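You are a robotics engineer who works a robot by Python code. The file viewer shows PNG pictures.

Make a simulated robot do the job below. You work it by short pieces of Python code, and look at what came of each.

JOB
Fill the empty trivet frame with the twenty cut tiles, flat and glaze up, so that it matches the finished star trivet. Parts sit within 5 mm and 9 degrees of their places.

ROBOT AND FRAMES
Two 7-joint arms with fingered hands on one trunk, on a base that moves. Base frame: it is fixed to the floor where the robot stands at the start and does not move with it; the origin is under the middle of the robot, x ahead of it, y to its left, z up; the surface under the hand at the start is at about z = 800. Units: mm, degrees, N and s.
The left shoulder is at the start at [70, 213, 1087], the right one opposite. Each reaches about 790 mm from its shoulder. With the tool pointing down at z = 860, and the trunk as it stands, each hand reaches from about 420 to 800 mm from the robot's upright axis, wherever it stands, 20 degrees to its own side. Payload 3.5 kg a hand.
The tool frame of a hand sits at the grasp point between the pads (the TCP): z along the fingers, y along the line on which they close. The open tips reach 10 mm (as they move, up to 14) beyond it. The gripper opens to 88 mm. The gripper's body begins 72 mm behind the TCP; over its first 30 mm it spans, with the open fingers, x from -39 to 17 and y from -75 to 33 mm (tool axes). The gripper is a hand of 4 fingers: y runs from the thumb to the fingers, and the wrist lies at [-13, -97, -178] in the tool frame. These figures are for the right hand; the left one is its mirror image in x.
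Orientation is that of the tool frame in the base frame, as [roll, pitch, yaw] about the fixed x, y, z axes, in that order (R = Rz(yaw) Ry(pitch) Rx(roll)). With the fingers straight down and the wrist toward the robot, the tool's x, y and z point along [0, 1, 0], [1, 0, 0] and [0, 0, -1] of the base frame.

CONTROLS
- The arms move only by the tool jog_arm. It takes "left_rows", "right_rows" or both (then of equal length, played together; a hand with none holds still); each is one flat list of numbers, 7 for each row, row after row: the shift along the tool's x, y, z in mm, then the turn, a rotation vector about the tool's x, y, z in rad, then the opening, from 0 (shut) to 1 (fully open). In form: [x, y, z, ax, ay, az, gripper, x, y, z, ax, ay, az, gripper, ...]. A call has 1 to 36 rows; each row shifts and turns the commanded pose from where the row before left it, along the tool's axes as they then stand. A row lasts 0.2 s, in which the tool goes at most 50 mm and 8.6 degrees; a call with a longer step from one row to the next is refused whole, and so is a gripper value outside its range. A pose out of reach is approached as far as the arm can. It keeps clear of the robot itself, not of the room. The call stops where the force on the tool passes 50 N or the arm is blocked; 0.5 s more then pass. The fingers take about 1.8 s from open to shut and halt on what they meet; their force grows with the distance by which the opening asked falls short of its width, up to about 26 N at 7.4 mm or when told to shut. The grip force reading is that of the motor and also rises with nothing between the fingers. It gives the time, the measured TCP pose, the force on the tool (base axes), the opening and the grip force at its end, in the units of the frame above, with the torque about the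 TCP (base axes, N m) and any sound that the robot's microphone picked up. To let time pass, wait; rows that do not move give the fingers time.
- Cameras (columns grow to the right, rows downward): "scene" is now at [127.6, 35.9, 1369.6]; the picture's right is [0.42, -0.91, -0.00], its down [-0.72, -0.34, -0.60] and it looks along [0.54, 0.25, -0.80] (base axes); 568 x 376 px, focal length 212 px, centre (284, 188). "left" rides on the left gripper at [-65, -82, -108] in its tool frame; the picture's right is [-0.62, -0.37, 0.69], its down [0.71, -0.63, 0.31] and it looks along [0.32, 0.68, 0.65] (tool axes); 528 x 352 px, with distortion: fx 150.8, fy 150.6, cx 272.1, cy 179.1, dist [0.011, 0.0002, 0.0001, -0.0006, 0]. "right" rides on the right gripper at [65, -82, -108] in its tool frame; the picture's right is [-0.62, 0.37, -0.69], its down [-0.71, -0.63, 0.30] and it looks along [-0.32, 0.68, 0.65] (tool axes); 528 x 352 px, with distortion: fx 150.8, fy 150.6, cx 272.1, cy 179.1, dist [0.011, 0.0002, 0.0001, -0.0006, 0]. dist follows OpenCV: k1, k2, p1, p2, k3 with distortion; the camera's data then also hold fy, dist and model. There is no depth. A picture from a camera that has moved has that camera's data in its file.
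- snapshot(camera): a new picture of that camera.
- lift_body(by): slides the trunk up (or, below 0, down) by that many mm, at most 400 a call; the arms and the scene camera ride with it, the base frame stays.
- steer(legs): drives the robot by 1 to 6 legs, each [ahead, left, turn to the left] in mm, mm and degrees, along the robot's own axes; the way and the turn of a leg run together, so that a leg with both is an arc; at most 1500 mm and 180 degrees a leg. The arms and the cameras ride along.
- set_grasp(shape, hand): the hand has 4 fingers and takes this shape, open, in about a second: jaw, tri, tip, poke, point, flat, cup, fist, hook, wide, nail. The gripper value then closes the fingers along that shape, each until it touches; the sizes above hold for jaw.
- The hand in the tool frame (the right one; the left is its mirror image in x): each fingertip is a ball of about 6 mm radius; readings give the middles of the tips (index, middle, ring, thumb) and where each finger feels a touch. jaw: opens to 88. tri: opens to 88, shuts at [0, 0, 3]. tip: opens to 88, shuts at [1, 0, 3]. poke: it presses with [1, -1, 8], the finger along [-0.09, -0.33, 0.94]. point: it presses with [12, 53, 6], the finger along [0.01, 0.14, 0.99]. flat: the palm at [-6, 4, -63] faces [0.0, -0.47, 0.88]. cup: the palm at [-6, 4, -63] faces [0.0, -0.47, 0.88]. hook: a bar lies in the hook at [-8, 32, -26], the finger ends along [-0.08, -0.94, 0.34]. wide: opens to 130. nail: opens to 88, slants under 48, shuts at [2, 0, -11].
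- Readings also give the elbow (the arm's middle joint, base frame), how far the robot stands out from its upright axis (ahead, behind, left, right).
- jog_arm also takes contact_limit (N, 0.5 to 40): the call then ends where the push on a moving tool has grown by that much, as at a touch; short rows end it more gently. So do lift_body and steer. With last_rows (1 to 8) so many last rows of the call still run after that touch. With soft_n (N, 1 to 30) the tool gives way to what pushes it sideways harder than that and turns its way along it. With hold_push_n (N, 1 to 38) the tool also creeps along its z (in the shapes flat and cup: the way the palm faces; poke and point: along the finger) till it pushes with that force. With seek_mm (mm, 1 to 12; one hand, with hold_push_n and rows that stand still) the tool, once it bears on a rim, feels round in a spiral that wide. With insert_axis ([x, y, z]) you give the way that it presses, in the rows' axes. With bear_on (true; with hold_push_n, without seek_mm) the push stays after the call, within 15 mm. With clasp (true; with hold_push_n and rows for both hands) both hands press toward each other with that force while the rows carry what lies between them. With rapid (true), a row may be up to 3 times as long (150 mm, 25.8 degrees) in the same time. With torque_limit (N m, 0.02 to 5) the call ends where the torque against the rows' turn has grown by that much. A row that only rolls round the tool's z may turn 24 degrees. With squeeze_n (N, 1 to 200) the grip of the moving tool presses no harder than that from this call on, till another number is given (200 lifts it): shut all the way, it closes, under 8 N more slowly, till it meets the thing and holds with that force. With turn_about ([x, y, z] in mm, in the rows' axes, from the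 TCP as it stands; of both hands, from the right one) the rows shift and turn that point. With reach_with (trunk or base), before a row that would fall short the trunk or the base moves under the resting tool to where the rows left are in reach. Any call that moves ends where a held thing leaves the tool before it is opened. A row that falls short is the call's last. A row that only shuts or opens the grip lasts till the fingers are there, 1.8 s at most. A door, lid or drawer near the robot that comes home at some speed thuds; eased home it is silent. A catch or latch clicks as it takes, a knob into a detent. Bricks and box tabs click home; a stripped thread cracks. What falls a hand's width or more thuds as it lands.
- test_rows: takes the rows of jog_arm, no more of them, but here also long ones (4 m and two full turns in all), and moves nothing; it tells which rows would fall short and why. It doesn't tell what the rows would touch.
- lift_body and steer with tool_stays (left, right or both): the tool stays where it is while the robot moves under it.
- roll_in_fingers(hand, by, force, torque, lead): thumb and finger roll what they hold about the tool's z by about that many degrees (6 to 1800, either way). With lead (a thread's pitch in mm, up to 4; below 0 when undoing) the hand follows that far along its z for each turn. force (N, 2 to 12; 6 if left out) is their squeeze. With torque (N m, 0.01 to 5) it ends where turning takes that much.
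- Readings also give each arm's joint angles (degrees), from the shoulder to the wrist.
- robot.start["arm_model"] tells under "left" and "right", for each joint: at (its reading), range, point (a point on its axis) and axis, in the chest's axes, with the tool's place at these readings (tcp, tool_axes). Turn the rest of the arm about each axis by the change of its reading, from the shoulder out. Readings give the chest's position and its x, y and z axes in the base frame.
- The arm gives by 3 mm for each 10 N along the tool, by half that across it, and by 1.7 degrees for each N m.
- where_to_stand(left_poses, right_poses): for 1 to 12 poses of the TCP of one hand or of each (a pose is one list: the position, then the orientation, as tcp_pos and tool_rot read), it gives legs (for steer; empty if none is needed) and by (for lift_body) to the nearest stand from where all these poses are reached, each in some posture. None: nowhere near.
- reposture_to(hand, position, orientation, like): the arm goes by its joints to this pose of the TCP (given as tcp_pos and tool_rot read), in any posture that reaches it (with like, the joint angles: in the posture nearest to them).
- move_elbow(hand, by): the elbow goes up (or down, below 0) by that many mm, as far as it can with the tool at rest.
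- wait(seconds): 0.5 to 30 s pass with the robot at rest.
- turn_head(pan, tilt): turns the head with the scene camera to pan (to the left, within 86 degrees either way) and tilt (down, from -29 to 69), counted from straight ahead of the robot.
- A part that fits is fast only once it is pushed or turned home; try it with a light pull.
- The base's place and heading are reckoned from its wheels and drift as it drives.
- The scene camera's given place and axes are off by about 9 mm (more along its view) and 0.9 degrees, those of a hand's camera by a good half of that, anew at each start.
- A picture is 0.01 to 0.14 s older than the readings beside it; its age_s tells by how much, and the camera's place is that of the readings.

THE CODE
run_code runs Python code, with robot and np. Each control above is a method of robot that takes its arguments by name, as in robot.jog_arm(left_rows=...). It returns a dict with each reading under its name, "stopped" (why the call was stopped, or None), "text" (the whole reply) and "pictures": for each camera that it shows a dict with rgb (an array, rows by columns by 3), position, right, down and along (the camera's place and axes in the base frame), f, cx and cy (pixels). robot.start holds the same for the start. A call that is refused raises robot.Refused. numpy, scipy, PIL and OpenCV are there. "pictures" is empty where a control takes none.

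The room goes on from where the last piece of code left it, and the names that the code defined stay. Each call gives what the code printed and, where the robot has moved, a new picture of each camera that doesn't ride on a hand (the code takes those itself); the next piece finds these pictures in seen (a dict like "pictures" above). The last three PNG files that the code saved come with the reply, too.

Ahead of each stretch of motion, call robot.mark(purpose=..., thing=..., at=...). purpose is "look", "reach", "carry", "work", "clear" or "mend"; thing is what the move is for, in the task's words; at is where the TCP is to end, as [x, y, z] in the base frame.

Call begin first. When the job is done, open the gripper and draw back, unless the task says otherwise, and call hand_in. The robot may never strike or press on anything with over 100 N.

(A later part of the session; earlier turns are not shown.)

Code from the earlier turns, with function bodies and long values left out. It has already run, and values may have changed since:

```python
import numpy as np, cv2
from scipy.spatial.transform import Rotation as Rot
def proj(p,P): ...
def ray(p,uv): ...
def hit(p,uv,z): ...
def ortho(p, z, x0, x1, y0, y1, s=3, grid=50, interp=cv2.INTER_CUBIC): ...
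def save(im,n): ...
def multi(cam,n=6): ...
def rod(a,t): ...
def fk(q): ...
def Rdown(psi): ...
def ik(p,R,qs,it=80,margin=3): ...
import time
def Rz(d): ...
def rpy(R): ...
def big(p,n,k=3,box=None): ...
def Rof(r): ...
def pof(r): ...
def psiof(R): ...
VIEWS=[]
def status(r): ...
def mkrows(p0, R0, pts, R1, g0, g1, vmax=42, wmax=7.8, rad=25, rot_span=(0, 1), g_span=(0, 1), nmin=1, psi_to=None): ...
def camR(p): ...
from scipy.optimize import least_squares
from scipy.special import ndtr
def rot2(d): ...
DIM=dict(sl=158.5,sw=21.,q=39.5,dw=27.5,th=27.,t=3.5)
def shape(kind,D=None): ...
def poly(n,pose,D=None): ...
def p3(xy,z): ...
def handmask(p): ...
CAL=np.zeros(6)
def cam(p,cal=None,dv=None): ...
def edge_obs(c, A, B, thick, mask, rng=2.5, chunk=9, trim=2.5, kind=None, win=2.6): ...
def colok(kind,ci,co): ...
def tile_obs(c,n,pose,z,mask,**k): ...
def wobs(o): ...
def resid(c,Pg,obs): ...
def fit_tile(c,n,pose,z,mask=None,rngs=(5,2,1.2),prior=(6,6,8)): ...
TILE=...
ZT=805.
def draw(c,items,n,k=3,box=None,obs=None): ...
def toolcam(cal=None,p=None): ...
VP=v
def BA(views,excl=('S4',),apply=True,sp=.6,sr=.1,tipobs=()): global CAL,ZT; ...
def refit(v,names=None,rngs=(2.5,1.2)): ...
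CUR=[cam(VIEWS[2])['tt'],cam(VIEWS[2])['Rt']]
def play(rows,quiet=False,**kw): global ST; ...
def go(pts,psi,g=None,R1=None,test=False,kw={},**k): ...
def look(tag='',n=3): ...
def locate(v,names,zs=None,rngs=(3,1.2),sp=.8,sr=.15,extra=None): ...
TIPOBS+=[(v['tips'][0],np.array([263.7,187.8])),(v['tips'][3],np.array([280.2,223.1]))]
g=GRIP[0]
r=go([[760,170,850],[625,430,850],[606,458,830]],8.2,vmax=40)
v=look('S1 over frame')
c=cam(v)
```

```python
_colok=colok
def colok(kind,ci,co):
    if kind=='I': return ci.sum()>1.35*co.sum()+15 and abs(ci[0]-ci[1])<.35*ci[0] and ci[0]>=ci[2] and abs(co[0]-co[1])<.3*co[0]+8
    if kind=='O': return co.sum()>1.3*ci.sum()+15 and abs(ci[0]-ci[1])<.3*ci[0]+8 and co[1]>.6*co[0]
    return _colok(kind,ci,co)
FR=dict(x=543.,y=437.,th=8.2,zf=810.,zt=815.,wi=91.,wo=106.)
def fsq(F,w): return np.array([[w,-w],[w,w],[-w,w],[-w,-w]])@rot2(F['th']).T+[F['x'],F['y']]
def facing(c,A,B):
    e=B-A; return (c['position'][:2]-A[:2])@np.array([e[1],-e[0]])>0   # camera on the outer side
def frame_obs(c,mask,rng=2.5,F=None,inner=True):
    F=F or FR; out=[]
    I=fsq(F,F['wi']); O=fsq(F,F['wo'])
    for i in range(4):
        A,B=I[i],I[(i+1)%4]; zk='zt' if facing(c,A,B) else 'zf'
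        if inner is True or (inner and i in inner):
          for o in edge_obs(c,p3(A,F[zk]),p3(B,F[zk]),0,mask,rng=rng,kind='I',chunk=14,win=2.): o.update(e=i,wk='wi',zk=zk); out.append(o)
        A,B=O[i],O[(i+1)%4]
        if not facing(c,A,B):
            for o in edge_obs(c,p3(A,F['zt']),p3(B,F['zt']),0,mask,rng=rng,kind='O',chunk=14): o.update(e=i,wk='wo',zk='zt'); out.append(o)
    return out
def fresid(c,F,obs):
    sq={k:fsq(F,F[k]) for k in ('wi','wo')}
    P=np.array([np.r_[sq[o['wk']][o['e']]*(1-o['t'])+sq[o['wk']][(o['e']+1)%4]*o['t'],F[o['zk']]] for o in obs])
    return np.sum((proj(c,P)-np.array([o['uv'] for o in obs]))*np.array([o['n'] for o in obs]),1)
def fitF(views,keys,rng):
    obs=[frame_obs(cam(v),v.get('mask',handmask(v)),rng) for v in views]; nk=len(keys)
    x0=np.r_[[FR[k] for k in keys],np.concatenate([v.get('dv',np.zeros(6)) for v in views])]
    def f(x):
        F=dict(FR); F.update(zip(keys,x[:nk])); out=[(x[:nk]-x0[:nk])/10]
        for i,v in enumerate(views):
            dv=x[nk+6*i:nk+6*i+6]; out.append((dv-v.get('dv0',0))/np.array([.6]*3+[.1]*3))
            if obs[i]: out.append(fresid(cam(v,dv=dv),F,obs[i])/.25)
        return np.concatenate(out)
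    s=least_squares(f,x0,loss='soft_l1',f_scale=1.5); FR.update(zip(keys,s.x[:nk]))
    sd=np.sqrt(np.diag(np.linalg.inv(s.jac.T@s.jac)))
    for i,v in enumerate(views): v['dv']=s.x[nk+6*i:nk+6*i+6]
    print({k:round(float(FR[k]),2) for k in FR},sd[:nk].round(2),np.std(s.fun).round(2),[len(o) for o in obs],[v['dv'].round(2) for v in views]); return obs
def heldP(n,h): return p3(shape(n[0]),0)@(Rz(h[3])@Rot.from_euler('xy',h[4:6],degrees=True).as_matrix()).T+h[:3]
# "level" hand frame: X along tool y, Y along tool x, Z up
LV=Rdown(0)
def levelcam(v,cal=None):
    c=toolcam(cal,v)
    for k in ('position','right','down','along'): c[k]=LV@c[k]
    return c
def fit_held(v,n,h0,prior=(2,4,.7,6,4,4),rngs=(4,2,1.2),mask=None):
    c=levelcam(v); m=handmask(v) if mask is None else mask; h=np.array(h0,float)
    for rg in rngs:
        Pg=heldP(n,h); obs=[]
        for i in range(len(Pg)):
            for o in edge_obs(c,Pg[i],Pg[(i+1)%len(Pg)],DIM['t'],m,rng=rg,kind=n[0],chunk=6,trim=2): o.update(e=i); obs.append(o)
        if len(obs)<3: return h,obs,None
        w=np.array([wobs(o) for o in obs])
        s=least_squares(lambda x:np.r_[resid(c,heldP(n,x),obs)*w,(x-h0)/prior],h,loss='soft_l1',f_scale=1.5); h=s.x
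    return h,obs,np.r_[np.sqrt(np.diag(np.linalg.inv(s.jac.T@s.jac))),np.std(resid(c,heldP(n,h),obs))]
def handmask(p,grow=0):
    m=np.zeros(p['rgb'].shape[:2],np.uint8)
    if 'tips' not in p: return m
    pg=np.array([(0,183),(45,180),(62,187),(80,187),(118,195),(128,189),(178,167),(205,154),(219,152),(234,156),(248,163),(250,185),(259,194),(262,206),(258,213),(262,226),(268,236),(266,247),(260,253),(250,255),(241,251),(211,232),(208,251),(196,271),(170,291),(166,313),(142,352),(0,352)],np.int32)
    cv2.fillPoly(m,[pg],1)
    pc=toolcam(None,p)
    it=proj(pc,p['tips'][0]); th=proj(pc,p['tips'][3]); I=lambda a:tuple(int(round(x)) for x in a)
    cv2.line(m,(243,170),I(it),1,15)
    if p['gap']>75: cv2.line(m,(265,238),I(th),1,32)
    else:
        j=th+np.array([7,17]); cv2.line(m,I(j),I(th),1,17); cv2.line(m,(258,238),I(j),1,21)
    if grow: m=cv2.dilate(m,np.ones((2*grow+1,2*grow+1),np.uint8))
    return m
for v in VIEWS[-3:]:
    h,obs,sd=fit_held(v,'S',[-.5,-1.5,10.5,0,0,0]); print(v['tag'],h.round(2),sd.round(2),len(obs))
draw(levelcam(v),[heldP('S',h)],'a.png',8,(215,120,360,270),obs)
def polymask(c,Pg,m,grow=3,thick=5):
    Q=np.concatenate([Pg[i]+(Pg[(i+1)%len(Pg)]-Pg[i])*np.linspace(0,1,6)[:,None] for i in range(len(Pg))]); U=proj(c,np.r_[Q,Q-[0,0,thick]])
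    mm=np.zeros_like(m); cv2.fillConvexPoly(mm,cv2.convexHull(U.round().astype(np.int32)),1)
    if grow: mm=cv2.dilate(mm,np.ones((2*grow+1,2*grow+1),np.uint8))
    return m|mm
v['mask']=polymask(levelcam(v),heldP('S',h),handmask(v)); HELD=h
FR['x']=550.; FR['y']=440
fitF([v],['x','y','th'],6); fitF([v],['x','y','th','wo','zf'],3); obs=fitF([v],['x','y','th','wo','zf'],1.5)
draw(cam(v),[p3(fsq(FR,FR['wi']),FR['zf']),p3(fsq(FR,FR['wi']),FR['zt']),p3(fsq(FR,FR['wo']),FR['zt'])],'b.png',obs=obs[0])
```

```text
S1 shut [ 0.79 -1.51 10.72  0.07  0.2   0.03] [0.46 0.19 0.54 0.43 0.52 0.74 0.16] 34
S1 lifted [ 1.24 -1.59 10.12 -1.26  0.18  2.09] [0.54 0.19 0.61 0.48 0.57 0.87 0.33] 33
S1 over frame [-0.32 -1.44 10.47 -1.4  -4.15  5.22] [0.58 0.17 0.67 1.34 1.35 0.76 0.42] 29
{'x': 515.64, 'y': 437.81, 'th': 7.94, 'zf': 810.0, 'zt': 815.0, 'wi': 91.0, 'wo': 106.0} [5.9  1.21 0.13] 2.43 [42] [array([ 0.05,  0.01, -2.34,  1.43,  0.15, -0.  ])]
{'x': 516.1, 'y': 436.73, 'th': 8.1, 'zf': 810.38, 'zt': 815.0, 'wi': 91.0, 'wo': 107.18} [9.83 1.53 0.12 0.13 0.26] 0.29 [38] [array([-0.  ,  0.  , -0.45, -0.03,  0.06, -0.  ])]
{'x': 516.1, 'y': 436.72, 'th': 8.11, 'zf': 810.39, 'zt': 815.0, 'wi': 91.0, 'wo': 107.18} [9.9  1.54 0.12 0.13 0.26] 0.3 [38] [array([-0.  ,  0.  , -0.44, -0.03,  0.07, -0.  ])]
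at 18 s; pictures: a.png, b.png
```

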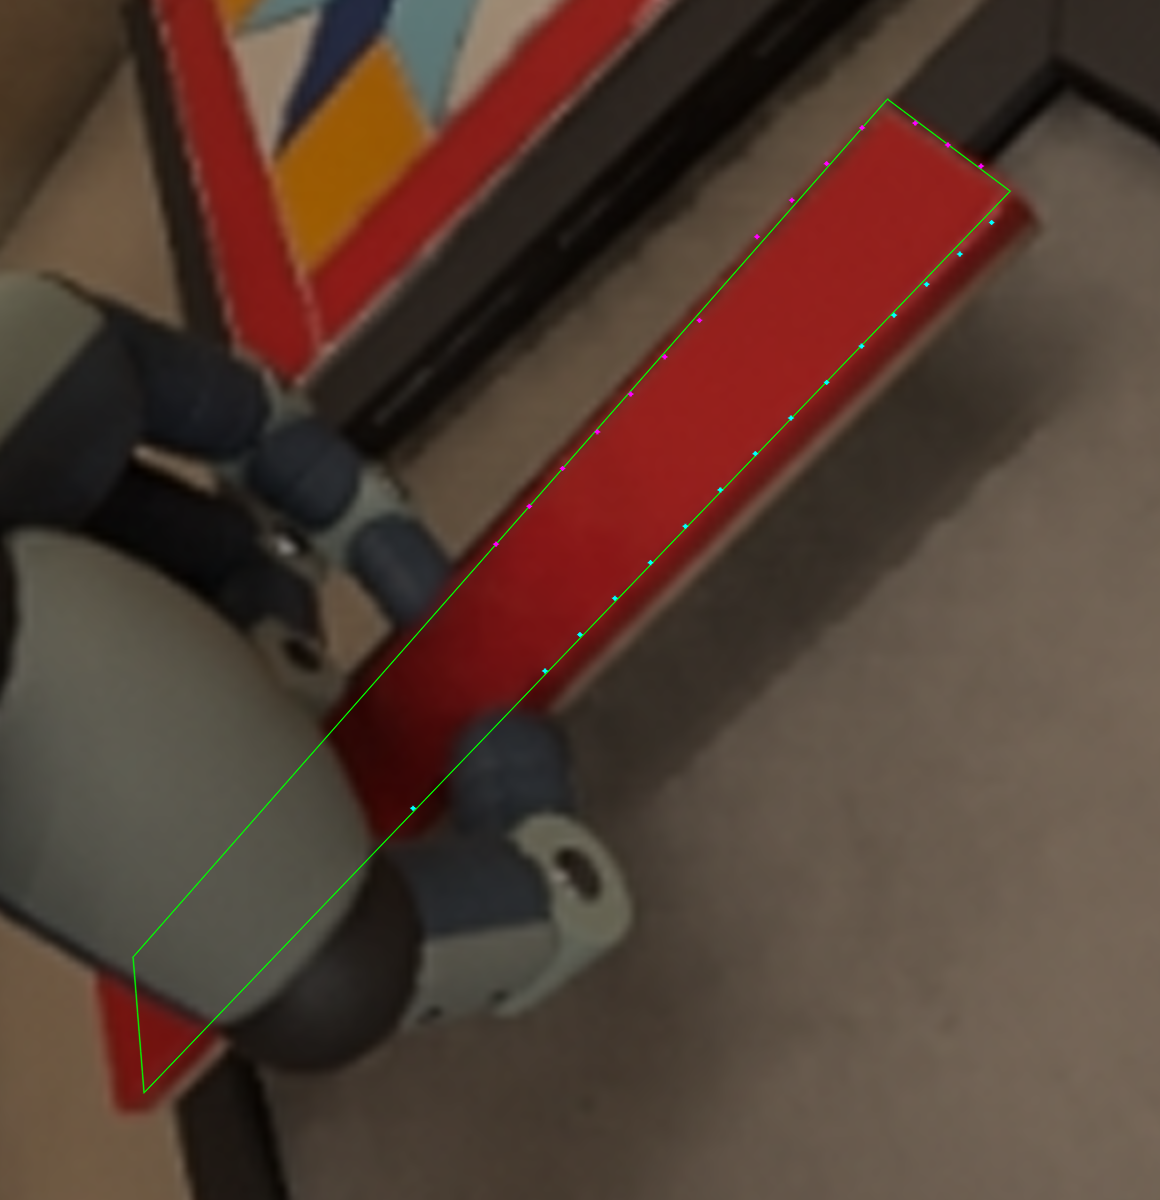

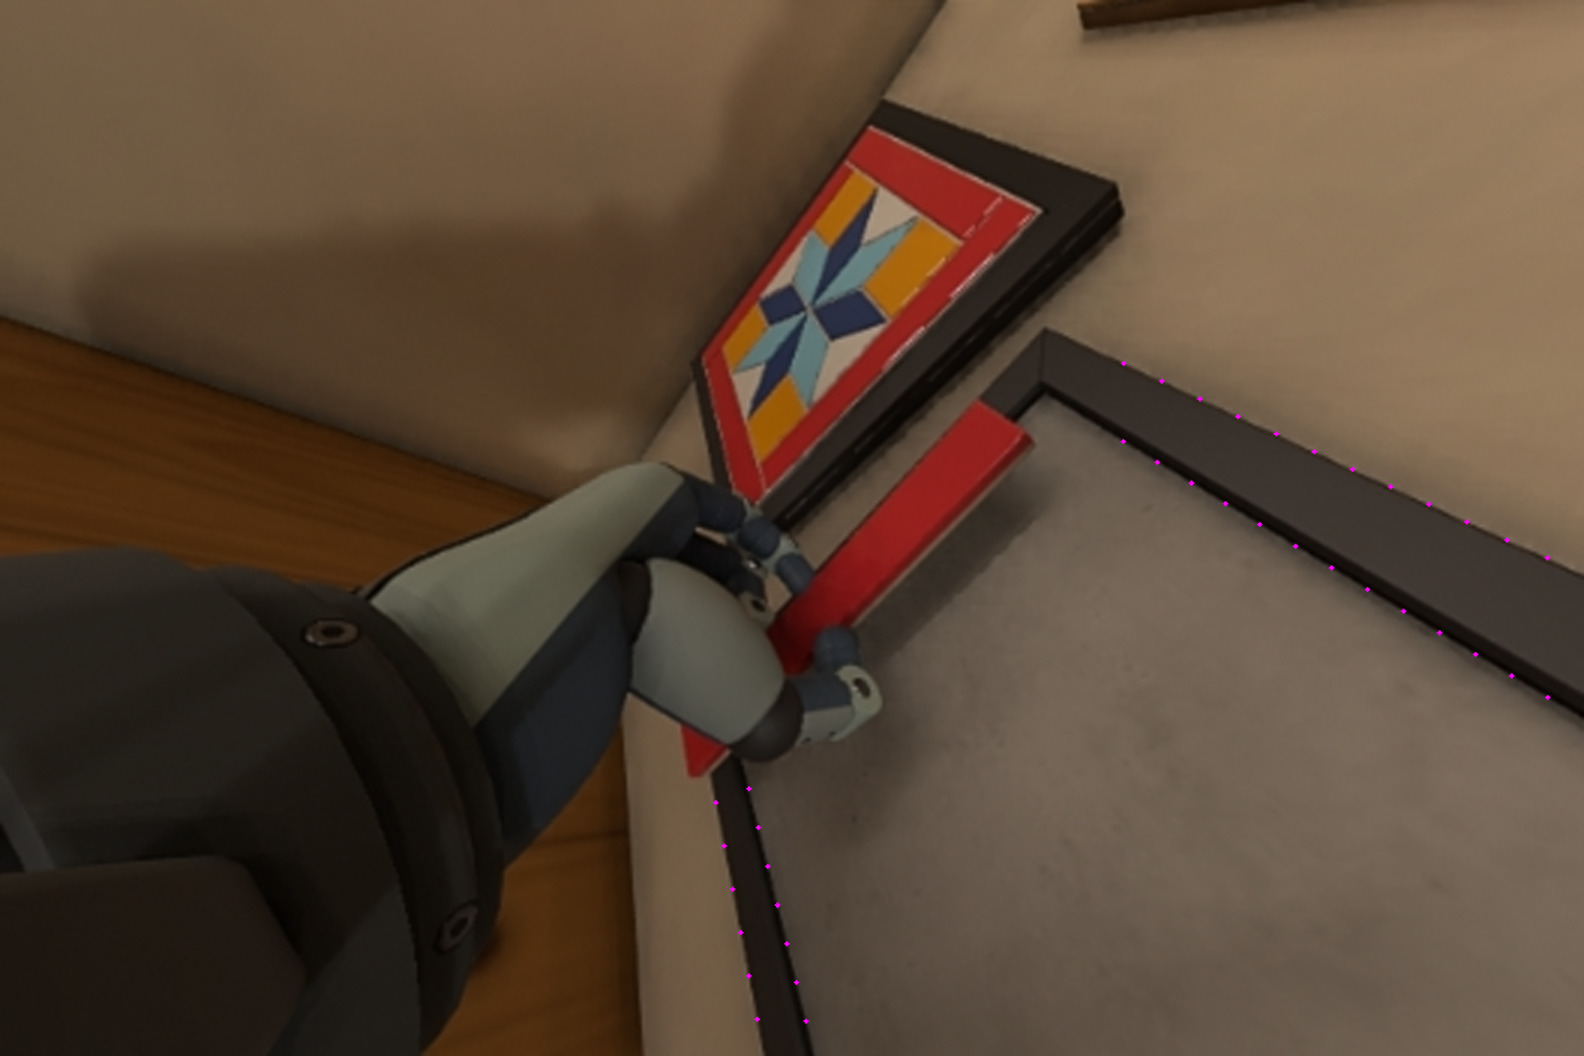

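```python
def colok(kind,ci,co):
    r,g,b=ci; s=ci.sum()+1e-6; so=co.sum()+1e-6; a=ci/s; o=co/so
    if kind=='I': return s>1.35*so+15 and abs(r-g)<.35*r and r>=b and abs(co[0]-co[1])<.3*co[0]+8
    if kind=='O': return so>1.3*s+15 and abs(r-g)<.3*r+8 and co[1]>.6*co[0]
    if kind=='S': return r>1.15*g and (r-g)>(co[0]-co[1])+15 and g<1.5*b+12
    if kind=='Q': return r>1.1*b and g>b+8 and (g-b)>(co[1]-co[2])+12
    if kind=='L': return g>=r-6 and g>co[1]+5 and g>55
    if kind=='B': return b>r+3 and (b-r)>(co[2]-co[0])+8 and b>g+2
    if kind=='T': return g>co[1]+18 and r>b and b>.55*r
    return True
for v in VIEWS[-3:]:
    h,obs,sd=fit_held(v,'S',[.5,-1.5,10.5,0,0,0]); print(v['tag'],h.round(2),sd.round(2),len(obs))
draw(levelcam(v),[heldP('S',h),heldP('S',h)-[0,0,5]],'a.png',8,(215,120,360,270),obs)
v['mask']=polymask(levelcam(v),heldP('S',h),handmask(v),grow=1); HELD=h
FR['x']=540.; FR['y']=440; v['dv']=np.zeros(6)
fitF([v],['x','y','th','wo','zf'],3); obs=fitF([v],['x','y','th','wo','zf'],1.5)
big(v,'b.png',12,(315,100,400,170))
```

```text
S1 shut [ 0.85 -1.53 10.61  0.22  0.34  0.06] [0.46 0.19 0.53 0.43 0.51 0.74 0.16] 34
S1 lifted [ 1.81 -1.73  9.59 -1.05  0.66  1.1 ] [0.62 0.24 0.74 0.58 0.71 1.01 0.37] 32
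S1 over frame [ 2.4  -2.4   9.97  1.28  1.17 -4.62] [0.56 0.28 0.66 0.56 0.71 1.05 0.27] 33
{'x': 539.18, 'y': 440.01, 'th': 8.09, 'zf': 810.37, 'zt': 815.0, 'wi': 91.0, 'wo': 107.16} [0.71 0.62 0.12 0.12 0.24] 0.29 [45] [array([ 0.  , -0.  , -0.48, -0.03,  0.07,  0.  ])]
{'x': 539.1, 'y': 440.0, 'th': 8.1, 'zf': 810.38, 'zt': 815.0, 'wi': 91.0, 'wo': 107.18} [0.71 0.62 0.12 0.12 0.25] 0.25 [44] [array([ 0.  ,  0.  , -0.46, -0.02,  0.06,  0.  ])]
at 18 s; pictures: a.png, b.png
```

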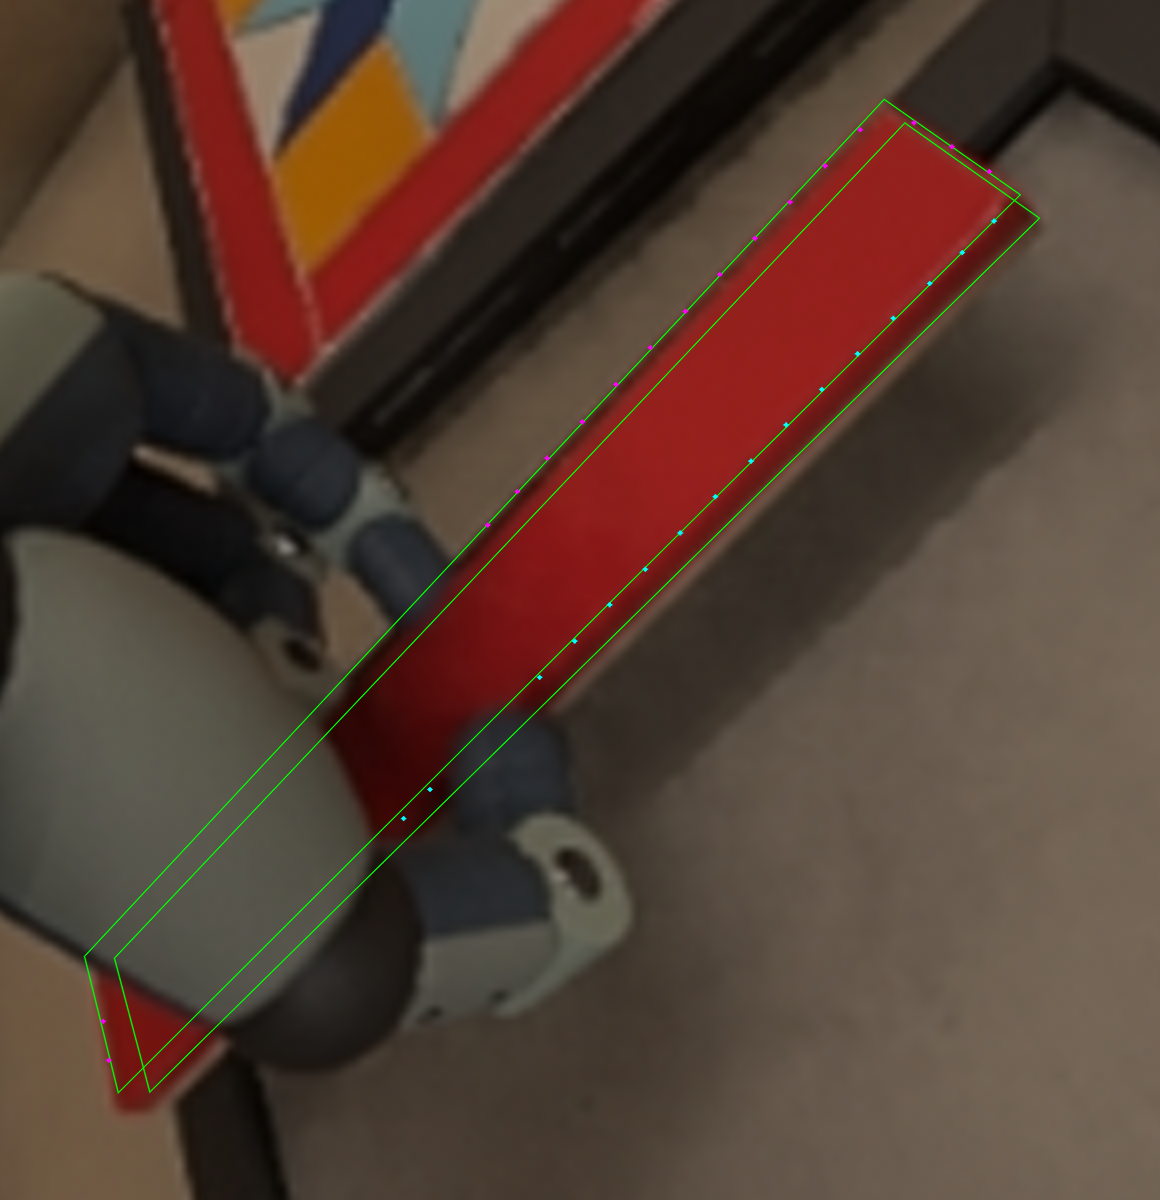

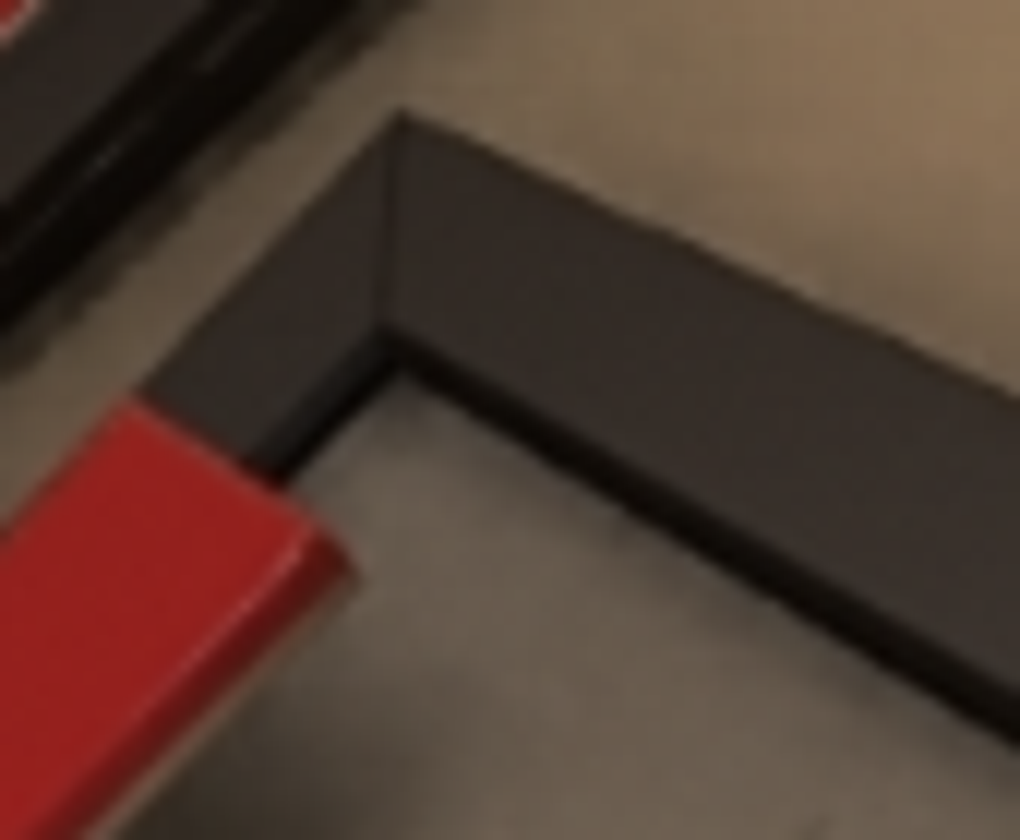

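```python
import matplotlib; matplotlib.use('Agg'); import matplotlib.pyplot as plt
fig,ax=plt.subplots(2,3,figsize=(16,9))
def vprof(c,A,B,axx,title):
    # profile down the side face below the edge A-B, in mm of depth
    d=np.arange(-6,14,.2); P=A+(B-A)*np.linspace(0,1,40)[:,None]
    X=proj(c,P[:,None,:]-d[None,:,None]*np.array([0,0,1.])).astype(np.float32)
    pr=cv2.remap(c['rgb'].astype(np.float32),X[...,0],X[...,1],cv2.INTER_CUBIC).mean(0)
    for i,k in enumerate('rgb'): axx.plot(d,pr[:,i],k)
    axx.plot(d,pr@[1,-2,1],'k'); axx.grid(); axx.set_title(title)
tags={v['tag']:v for v in VIEWS}
P1_=p3(poly('S',[768.95,144.42,6.5]),ZT)
A,B=P1_[3],P1_[2]
vprof(cam(tags['S1 above']),A+(B-A)*.05,A+(B-A)*.35,ax[0,0],'above near')
vprof(cam(tags['S1 shut']),A+(B-A)*.05,A+(B-A)*.35,ax[0,1],'shut near')
Hh=heldP('S',np.array([.85,-1.53,10.6,.2,.3,0])); A,B=Hh[3],Hh[2]
vprof(levelcam(tags['S1 lifted']),A+(B-A)*.05,A+(B-A)*.35,ax[0,2],'lifted near')
vprof(levelcam(tags['S1 over frame']),A+(B-A)*.05,A+(B-A)*.35,ax[1,0],'frame near')
A,B=Hh[0],Hh[1]
vprof(levelcam(tags['S1 shut']),A+(B-A)*.05,A+(B-A)*.35,ax[1,1],'shut far')
vprof(levelcam(tags['S1 over frame']),A+(B-A)*.05,A+(B-A)*.35,ax[1,2],'frame far')
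plt.tight_layout(); plt.savefig('a.png',dpi=90)
```

```text
Traceback (most recent call last):
  File "code22", line 2, in <module>
    import matplotlib; matplotlib.use('Agg'); import matplotlib.pyplot as plt
    ^^^^^^^^^^^^^^^^^
ModuleNotFoundError: No module named 'matplotlib'
at 18 s; pictures: none, as the robot has not moved
```

```python
def vprof(c,A,B,title):
    d=np.arange(-6,14,.2); P=A+(B-A)*np.linspace(0,1,40)[:,None]
    X=proj(c,P[:,None,:]-d[None,:,None]*np.array([0,0,1.])).astype(np.float32)
    pr=cv2.remap(c['rgb'].astype(np.float32),X[...,0],X[...,1],cv2.INTER_CUBIC).mean(0)
    im=np.full((420,520,3),255,np.uint8)
    for x in range(-6,14,2): cv2.line(im,((x+6)*26,0),((x+6)*26,420),(210,210,210),1); cv2.putText(im,str(x),((x+6)*26,415),0,.4,(0,0,0))
    for y,col in zip(list(pr.T)+[pr@[1,-2,1]],[(255,0,0),(0,160,0),(0,0,255),(0,0,0)]):
        cv2.polylines(im,[np.stack([(d+6)*26,390-2*y],1).astype(np.int32)],False,col,1,cv2.LINE_AA)
    cv2.putText(im,title,(250,20),0,.6,(0,0,0)); return im
tags={v['tag']:v for v in VIEWS}
P1_=p3(poly('S',[768.95,144.42,6.5]),ZT); ims=[]
A,B=P1_[3],P1_[2]
ims.append(vprof(cam(tags['S1 above']),A+(B-A)*.05,A+(B-A)*.35,'above near'))
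ims.append(vprof(cam(tags['S1 shut']),A+(B-A)*.05,A+(B-A)*.35,'shut near'))
Hh=heldP('S',np.array([.85,-1.53,10.6,.2,.3,0])); A,B=Hh[3],Hh[2]
ims.append(vprof(levelcam(tags['S1 lifted']),A+(B-A)*.05,A+(B-A)*.35,'lifted near'))
ims.append(vprof(levelcam(tags['S1 over frame']),A+(B-A)*.05,A+(B-A)*.35,'frame near'))
A,B=Hh[0],Hh[1]
ims.append(vprof(levelcam(tags['S1 shut']),A+(B-A)*.05,A+(B-A)*.35,'shut far'))
ims.append(vprof(levelcam(tags['S1 over frame']),A+(B-A)*.05,A+(B-A)*.35,'frame far'))
save(np.vstack([np.hstack(ims[:3]),np.hstack(ims[3:])]),'a.png')
```

```text
at 18 s; pictures: a.png
```

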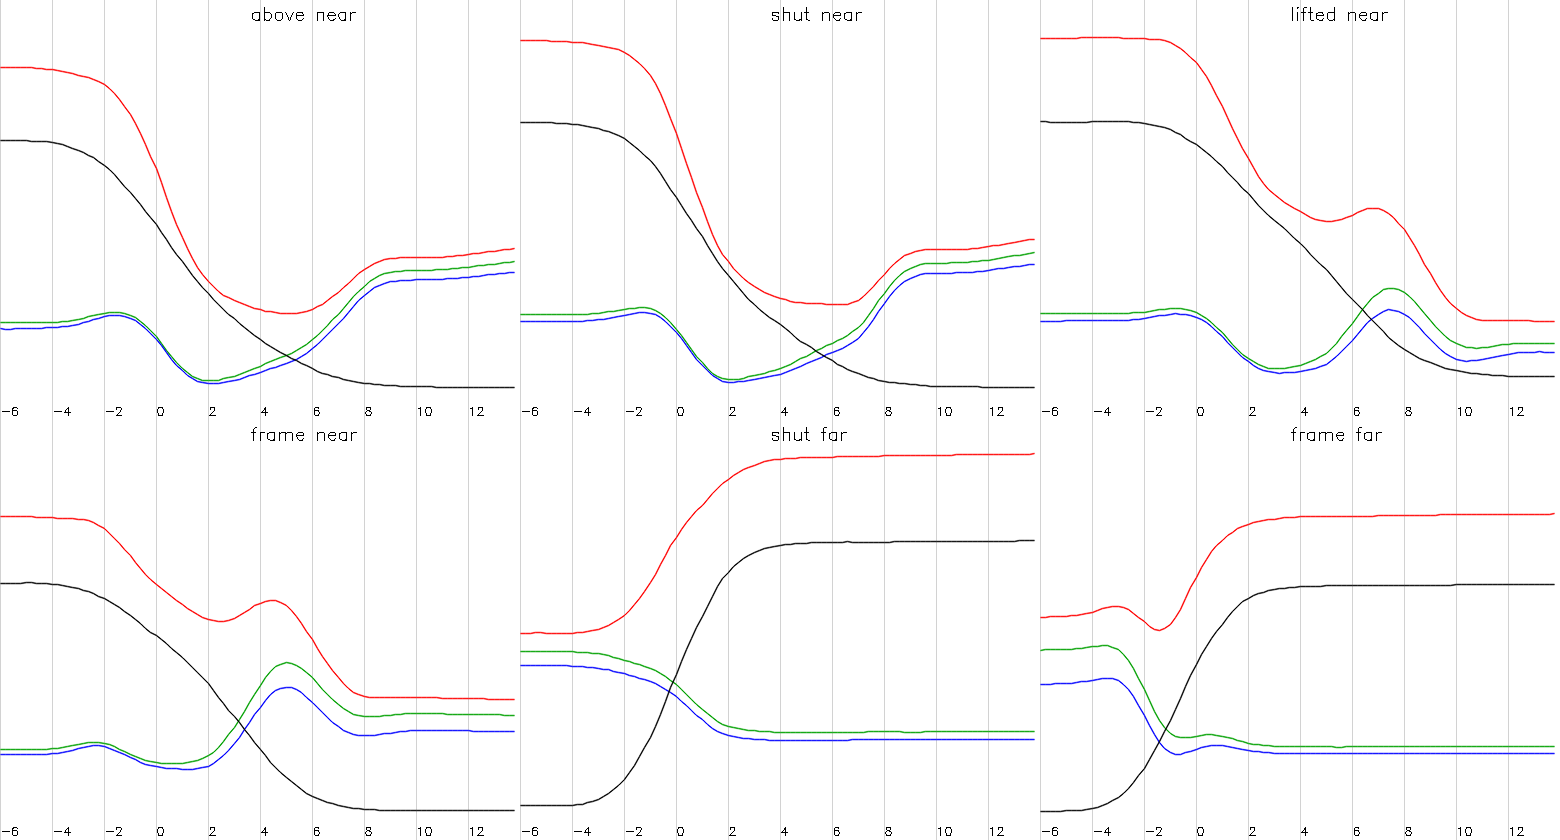

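```python
YC=np.array([[.299,.587,.114],[-.1687,-.3313,.5],[.5,-.4187,-.0813]]); YCi=np.linalg.inv(YC)
SIGS=np.array([.6,1.0,1.0]); CW=np.array([1,1.6,1.6]); BEIGE=YC@np.array([1,.76,.58]); FOOT=.68
DIM['t']=7.2
def prof_fit(S,prof,ww,rng,win,kind):
    dl=np.arange(-rng,rng+.01,.1); D=S[None,:]-dl[:,None]
    wt=np.exp(-.5*(np.maximum(0,abs(D-ww/2)-ww/2)/(win*.6))**4)
    y=prof@YC.T; best=None; n=len(S)
    a=ndtr(-D[...,None]/SIGS); b=ndtr((D[...,None]-ww)/SIGS); ft=ndtr((D[...,None]-ww*FOOT)/SIGS)-b; sd=1-a-b-ft
    W=(wt[...,None]*CW**2); mu=(y*W).sum(1,keepdims=True)/W.sum(1,keepdims=True); den=wt.sum(1); var=((y-mu)**2*W).sum((1,2))/den
    for k in ([.2,.35,.5,.65,.8] if ww>.3 else [.5]):
        M=np.zeros((len(dl),n,3,7))
        for j in range(3): M[:,:,j,j]=a[...,j]+k*sd[...,j]; M[:,:,j,3+j]=b[...,j]; M[:,:,j,6]=ft[...,j]*BEIGE[j]
        M=M.reshape(len(dl),-1,7); Wf=W.reshape(len(dl),-1); Mw=M*Wf[...,None]
        A=Mw.transpose(0,2,1)@M+np.diag([1e-6]*6+[.05]); rhs=Mw.transpose(0,2,1)@y.ravel(); rhs[:,6]+=.05*70
        co=np.linalg.solve(A,rhs[...,None])[...,0]
        res=(((M@co[...,None])[...,0]-y.ravel())**2*Wf).sum(1)/den
        sc=(res+2)/(var+2)
        for i in np.argsort(sc)[:25]:
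            if best is not None and sc[i]>=best[0]: break
            ci,cu=YCi@co[i,:3],YCi@co[i,3:6]
            if kind is None or colok(kind,ci,cu): best=(sc[i],dl[i],(ci,cu),k); break
    return best
def edge_obs(c,A,B,thick,mask,rng=2.5,chunk=9,trim=2.5,kind=None,win=2.6):
    out=[]; L=np.linalg.norm(B-A); e=(B-A)/L; nrm=np.array([e[1],-e[0],0])
    ts=np.linspace(0,1,400); U=proj(c,A+(B-A)*ts[:,None]); H,W=mask.shape
    ok=(U[:,0]>5)&(U[:,0]<W-6)&(U[:,1]>5)&(U[:,1]<H-6)
    if ok.sum()<5: return out
    d=np.linalg.norm(np.diff(U,axis=0),axis=1); d[(d>20)]=0; d[~(ok[1:]|ok[:-1])]*=.02; s=np.r_[0,np.cumsum(d+1e-9)]
    if s[-1]<2*trim+3: return out
    t=np.interp(np.arange(trim,s[-1]-trim,.7),s,ts); P=A+(B-A)*t[:,None]; U=proj(c,P)
    T=proj(c,P+e*.1)-U; T/=np.linalg.norm(T,axis=1,keepdims=True)+1e-12; N=np.stack([T[:,1],-T[:,0]],1)
    N*=np.sign(np.sum(N*(proj(c,P+nrm*.1)-U),1))[:,None]
    w=np.sum(N*(proj(c,P-np.array([0,0,thick]))-U),1)
    ok=(U[:,0]>5)&(U[:,0]<W-6)&(U[:,1]>5)&(U[:,1]<H-6)
    for k in (-2,0,2,np.maximum(w,0)[:,None]+1):
        V=U+N*k; ok&=mask[np.clip(V[:,1].round().astype(int),0,H-1),np.clip(V[:,0].round().astype(int),0,W-1)]==0
    idx=np.where(ok)[0]
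    if len(idx)<4: return out
    img=c['rgb'].astype(np.float32)
    for run in np.split(idx,np.where(np.diff(idx)>1)[0]+1):
      if len(run)<4: continue
      for g in np.array_split(run,max(1,int(round(len(run)*.7/chunk)))):
        ww=max(0,w[g].mean()); S=np.arange(-rng-win,rng+win+ww+.01,.33)
        X=(U[g][:,None,:]+N[g][:,None,:]*S[None,:,None]).astype(np.float32)
        prof=cv2.remap(img,X[...,0],X[...,1],cv2.INTER_CUBIC,borderMode=cv2.BORDER_REPLICATE).mean(0)
        best=prof_fit(S,prof,ww,rng,win,kind)
        if best and best[0]<.12 and abs(best[1])<rng-.05:
            m=g[len(g)//2]; out.append(dict(t=t[m],uv=U[m]+N[m]*best[1],n=N[m],w=ww,sc=best[0],d=best[1],cin=best[2][0],cout=best[2][1],k=best[3],len=len(g)*.7))
    return out
def wobs(o): return min(1,np.sqrt(o['len']/8))/(0.15 if o['w']<.3 else .22)/np.sqrt(1+(o['sc']/.03)**2)
t0=time.time()
TILE['S1']=np.array([768.95,144.42,6.5])
for tt in (6.5,7.2,8):
    DIM['t']=tt; o=[]
    for tg_ in ('down2','S1 above'):
        w=tags[tg_]
        for n in ('S1','S2','S3','T1','Q1','L4'): o+=tile_obs(cam(w),n,TILE[n],ZT,handmask(w),rng=1.5)
    near=[x for x in o if x['w']>1.5]; far=[x for x in o if x['w']<.3]
    print(tt,len(near),np.median([x['sc'] for x in near]).round(4),np.mean([x['d'] for x in near]).round(2),len(far),np.median([x['sc'] for x in far]).round(4),np.mean([x['d'] for x in far]).round(2))
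print(time.time()-t0)
```

```text
6.5 95 0.0126 0.12 191 0.0051 0.02
7.2 94 0.0129 0.08 191 0.0051 0.02
8 93 0.0145 -0.09 191 0.0051 0.02
1.3053357601165771
at 18 s; pictures: none, as the robot has not moved
```

```python
from scipy.sparse import lil_matrix
DIM['t']=7.0
def zof(n,zt=None,F=None): return ((F or FR)['zf']+DIM['t']) if n.endswith('p') else (ZT if zt is None else zt)
def observe(v,names,frame=False,rng=1.5,inner=True):
    c=cam(v); m=v.get('mask',None); m=handmask(v) if m is None else m; v['fits']={}
    for n in names:
        obs=tile_obs(c,n,TILE[n],zof(n),m,rng=rng)
        if obs: v['fits'][n]=(None,obs)
    v['fobs']=frame_obs(c,m,rng,inner=inner) if frame else []
FK=['x','y','th','zf','zt','wi','wo']
def BA(views,excl=('S4',),sp=.6,sr=.1,verbose=True,fp=None):
    global CAL,ZT
    names=sorted({n for v in views for n in v['fits'] if n not in excl}); nv=len(views); o0=14; o1=o0+6*nv
    x0=np.r_[CAL,ZT,[FR[k] for k in FK],np.concatenate([v.get('dv',np.zeros(6)) for v in views]),np.concatenate([TILE[n] for n in names])]
    blocks=[]
    blocks.append((lambda x:np.r_[x[:3]/4,x[3:6]/.7,(x[6]-816)/1.,(x[7:10]-x0[7:10])/10,(x[10]-x0[10])/5,(x[11]-x[10]-6)/1.5,(x[12]-91)/1,(x[13]-107)/2,np.concatenate([(proj(toolcam(x[:6]),P)-uv)/.8 for P,uv in TIPOBS])],list(range(14))))
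    for i,v in enumerate(views):
        iv=list(range(o0+6*i,o0+6*i+6)); sg=np.array([6,6,sp*2,.2,.2,1] if v.get('free') else [sp]*3+[sr]*3)
        blocks.append((lambda x,iv=iv,sg=sg:x[iv]/sg,iv))
        for n,(pose,obs) in v['fits'].items():
            if n in names and obs:
                j=o1+3*names.index(n); w=np.array([wobs(o) for o in obs])*.6; zi=10 if n.endswith('p') else 6; dz=DIM['t']*(zi==10)
                blocks.append((lambda x,v=v,iv=iv,n=n,j=j,obs=obs,w=w,zi=zi,dz=dz:resid(cam(v,x[:6],x[iv]),p3(poly(n,x[j:j+3]),x[zi]+dz),obs)*w,list(range(6))+[zi]+iv+[j,j+1,j+2]))
        if v.get('fobs'):
            blocks.append((lambda x,v=v,iv=iv:fresid(cam(v,x[:6],x[iv]),dict(zip(FK,x[7:14])),v['fobs'])/.25,list(range(6))+list(range(7,14))+iv))
    blocks.append((lambda x:(x[o1:]-x0[o1:])/10,list(range(o1,len(x0)))))
    x=x0.copy()
    for it in range(8):
        Hs=np.zeros((len(x),len(x))); g=np.zeros(len(x)); rs=[]
        for f,ix in blocks:
            r=f(x); J=np.zeros((len(r),len(ix)))
            for k,j in enumerate(ix):
                xx=x.copy(); xx[j]+=1e-3; J[:,k]=(f(xx)-r)/1e-3
            w=1/np.sqrt(1+(r/1.5)**2); Hs[np.ix_(ix,ix)]+=J.T@(J*w[:,None]); g[ix]+=J.T@(r*w); rs.append(r)
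        dx=-np.linalg.solve(Hs,g); x+=dx
        if abs(dx).max()<.02: break
    sd=np.sqrt(np.diag(np.linalg.inv(Hs)))
    print('it',it,'rms',np.std(np.concatenate(rs)).round(2),'cal',x[:6].round(2),sd[:6].round(2),'z',x[6].round(2),'FR',x[7:14].round(2),sd[7:14].round(2))
    CAL=x[:6].copy(); ZT=x[6]; FR.update(zip(FK,x[7:14]))
    for i,v in enumerate(views):
        v['dv']=x[o0+6*i:o0+6*i+6].copy()
        if verbose: print(' ',v['tag'],v['dv'].round(2))
    for k,n in enumerate(names): TILE[n]=x[o1+3*k:o1+3*k+3].copy()
TRAY=[n for n in TILE]
BV=[VP]+[tags[k] for k in ('start','down1','down2','S1 above','S1 touch2','S1 over frame')]
t0=time.time()
for k in range(2):
    for w in BV[:-1]: observe(w,TRAY,frame=(w is VP),rng=2 if k==0 else 1.2)
    observe(BV[-1],[],frame=True)
    BA(BV)
print(time.time()-t0)
for w in VIEWS[-3:]:
    h,obs,sd=fit_held(w,'S',[.5,-1.5,12,0,0,0],rngs=(3,1.5,1.2)); print(w['tag'],h.round(2),sd.round(2),len(obs))
v=VIEWS[-1]
draw(levelcam(v),[heldP('S',h),heldP('S',h)-[0,0,7]],'a.png',8,(215,120,360,270),obs)
I=p3(fsq(FR,FR['wi']),FR['zf']+6); c=cam(v)
save(np.hstack([vprof(c,I[0]+(I[1]-I[0])*.02,I[0]+(I[1]-I[0])*.07,'far wall'),vprof(c,I[0]+(I[3]-I[0])*.1,I[0]+(I[3]-I[0])*.4,'right wall'),vprof(c,I[1]+(I[2]-I[1])*.2,I[1]+(I[2]-I[1])*.5,'left wall')]),'b.png')
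```

```text
it 3 rms 0.5 cal [-0.69 -2.11 -5.91 -0.36  0.32 -0.84] [0.71 0.84 0.86 0.19 0.12 0.2 ] z 814.88 FR [537.75 440.13   7.74 812.12 816.87  90.86 106.89] [0.98 1.01 0.31 1.3  1.3  0.42 0.5 ]
  first [-2.51 -4.09  0.36  0.08 -0.04 -0.17]
  start [-0.06 -0.03  0.52 -0.04  0.   -0.02]
  down1 [-0.02 -0.18 -0.52  0.05 -0.03 -0.05]
  down2 [ 0.04 -0.28  0.38  0.01  0.    0.01]
  S1 above [ 0.1  -0.41 -0.03 -0.01  0.07  0.01]
  S1 touch2 [ 0.09  1.42 -0.11 -0.06 -0.01  0.09]
  S1 over frame [-0.01  0.08 -0.01  0.   -0.01 -0.02]
it 2 rms 0.49 cal [-0.73 -2.37 -6.09 -0.32  0.34 -0.75] [0.7  0.83 0.85 0.19 0.12 0.2 ] z 815.06 FR [537.43 440.17   7.66 812.49 817.23  90.83 106.83] [0.98 1.01 0.31 1.29 1.29 0.42 0.5 ]
  first [-2.18 -3.7   0.32  0.05 -0.03 -0.17]
  start [-0.13 -0.05  0.5  -0.05  0.   -0.02]
  down1 [-0.02 -0.19 -0.54  0.04 -0.03 -0.05]
  down2 [ 0.07 -0.31  0.34  0.    0.01  0.  ]
  S1 above [ 0.08 -0.4  -0.04  0.02  0.08  0.02]
  S1 touch2 [ 0.07  1.44 -0.1  -0.05 -0.03  0.09]
  S1 over frame [-0.02  0.16  0.06  0.01 -0.01 -0.02]
7.069632291793823
S1 shut [-0.03 -1.82 11.9  -0.67  0.02  0.91] [0.45 0.18 0.53 0.41 0.5  0.68 0.07] 33
S1 lifted [ 0.14 -2.01 11.07 -1.45  0.37  1.28] [0.6  0.22 0.71 0.53 0.67 0.96 0.26] 32
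S1 over frame [-1.01 -2.24 12.27  0.63 -0.35  2.37] [0.53 0.21 0.58 0.44 0.54 0.88 0.31] 33
at 18 s; pictures: a.png, b.png
```

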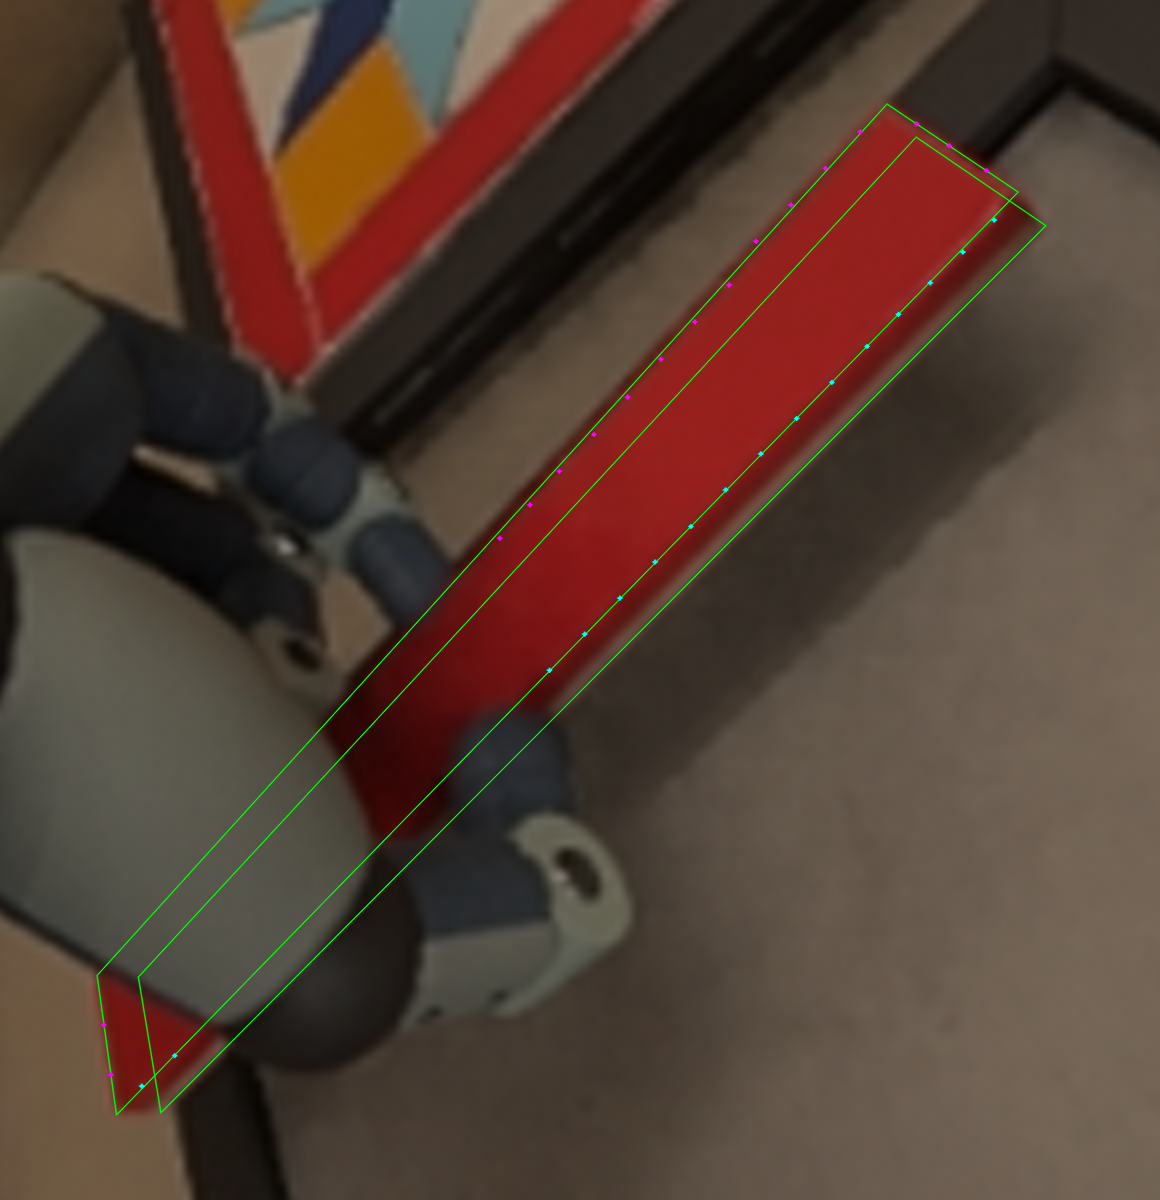

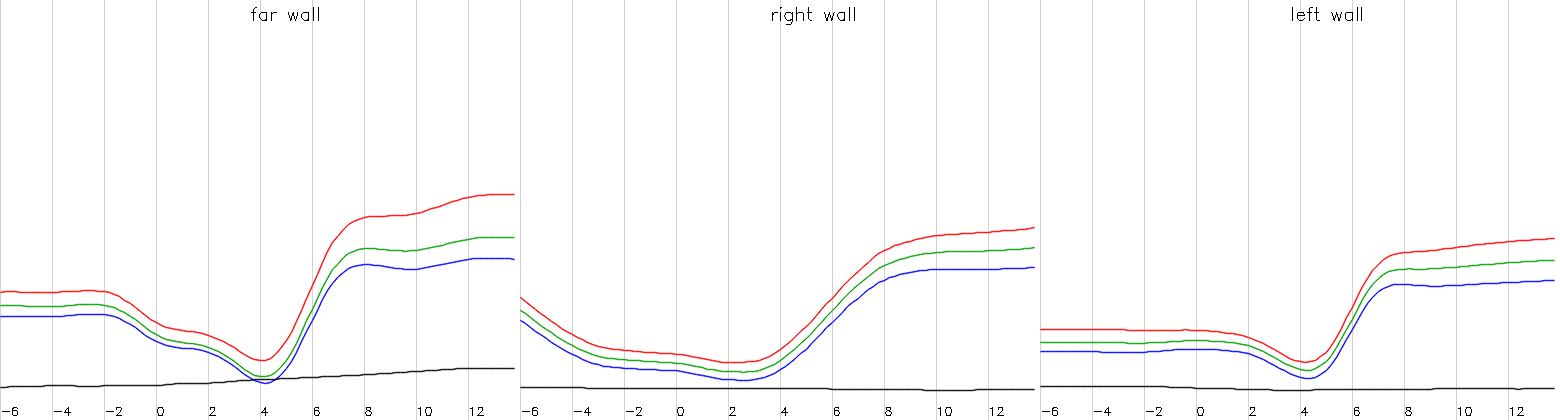

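```python
def f2w(u,v_,th=0): return np.r_[rot2(FR['th'])@[u,v_]+[FR['x'],FR['y']],FR['th']+th]
def w2f(p): return np.r_[rot2(-FR['th'])@(np.array(p[:2])-[FR['x'],FR['y']]),p[2]-FR['th']]
def held_world(c,h):
    Rl=c['Rt']@LV.T; p=c['tt']+Rl@h[:3]; R=Rl@Rz(h[3])@Rot.from_euler('xy',h[4:6],degrees=True).as_matrix()
    pb=p-R[:,2]*DIM['t']
    return np.array([pb[0],pb[1],np.degrees(np.arctan2(R[1,0],R[0,0]))]),pb[2],R
def tcp_for(target,h):
    psi=target[2]-h[3]; Rh=Rz(h[3])@Rot.from_euler('xy',h[4:6],degrees=True).as_matrix(); hb=h[:3]-Rh[:,2]*DIM['t']
    return target[:2]-rot2(psi)@hb[:2],psi
def locate(v,names,frame=False,rngs=(3,1.2),sp=.8,sr=.15,inner=True):
    dv=v.get('dv',np.zeros(6))
    for rg in rngs:
        v['dv']=dv; observe(v,names,frame,rg,inner)
        items=[(p3(poly(n,TILE[n]),zof(n)),o,np.array([wobs(x) for x in o])) for n,(_,o) in v['fits'].items()]
        def f(x):
            c=cam(v,dv=x); return np.concatenate([x/([sp]*3+[sr]*3)]+[resid(c,Pg,o)*w*.6 for Pg,o,w in items]+([fresid(c,FR,v['fobs'])/.25] if v['fobs'] else []))
        s=least_squares(f,dv,loss='soft_l1',f_scale=1.5); dv=s.x
    v['dv']=dv; c=cam(v); sd=np.sqrt(np.diag(np.linalg.inv(s.jac.T@s.jac)))
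    print(' loc',v['tag'],'dv',dv.round(2),'sd',sd[:3].round(2),'rms',np.std(s.fun).round(2),'n',len(s.fun)-6,'| tcp',c['tt'].round(2),'psi',round(psiof(c['Rt']),2),'vs cmd',(c['tt']-v['cmd'][0]).round(2) if 'cmd' in v else '')
    return c
HELD=h
c=cam(v); CUR[:]=[c['tt'],c['Rt']]
TG=f2w(80.0,10.6); xy,psi=tcp_for(TG,HELD); print(xy,psi)
robot.mark(purpose='carry',thing='red strip tile',at=[float(xy[0]),float(xy[1]),813.])
r=go([xy[0],xy[1],816.],psi,vmax=8)
v=look('S1 pre'); h,obs,sd=fit_held(v,'S',HELD*[1,1,1,1,0,0],rngs=(2.5,1.2)); print(h.round(2),sd.round(2))
v['mask']=polymask(levelcam(v),heldP('S',h),handmask(v),grow=1,thick=7)
c=locate(v,[],True); pw,zb,Rw=held_world(c,h); print('held in frame',w2f(pw).round(2),'bottom over floor',zb-FR['zf'])
draw(levelcam(v),[heldP('S',h),heldP('S',h)-[0,0,7]],'a.png',8,(215,110,380,280),obs+v['fobs'])
```

```text
[616.31642241 463.76002246] 7.026067705472794
t 19.4 stop None pos [616.4, 464.6, 814.4] rot [-179.8, 0.0, 97.3] F [-0.6, -0.6, -0.4] gap 15.9 gf 5.4 tips [-2.6, 13.5, -10.9] [-3.5, -16.4, -11.2]
[-1.46 -2.41 13.06  1.91  1.27  1.01] [0.56 0.28 0.65 0.5  0.64 0.81 0.09]
 loc S1 pre dv [-0.23 -1.49  0.61  0.02  0.01 -0.02] sd [0.27 0.08 0.12] rms 0.33 n 47 | tcp [615.61 462.68 815.73] psi 7.28 vs cmd [-0.7  -1.08 -0.27]
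held in frame [78.89  9.65  1.53] bottom over floor 9.309208983622511
at 19 s; pictures: scene, a.png
```

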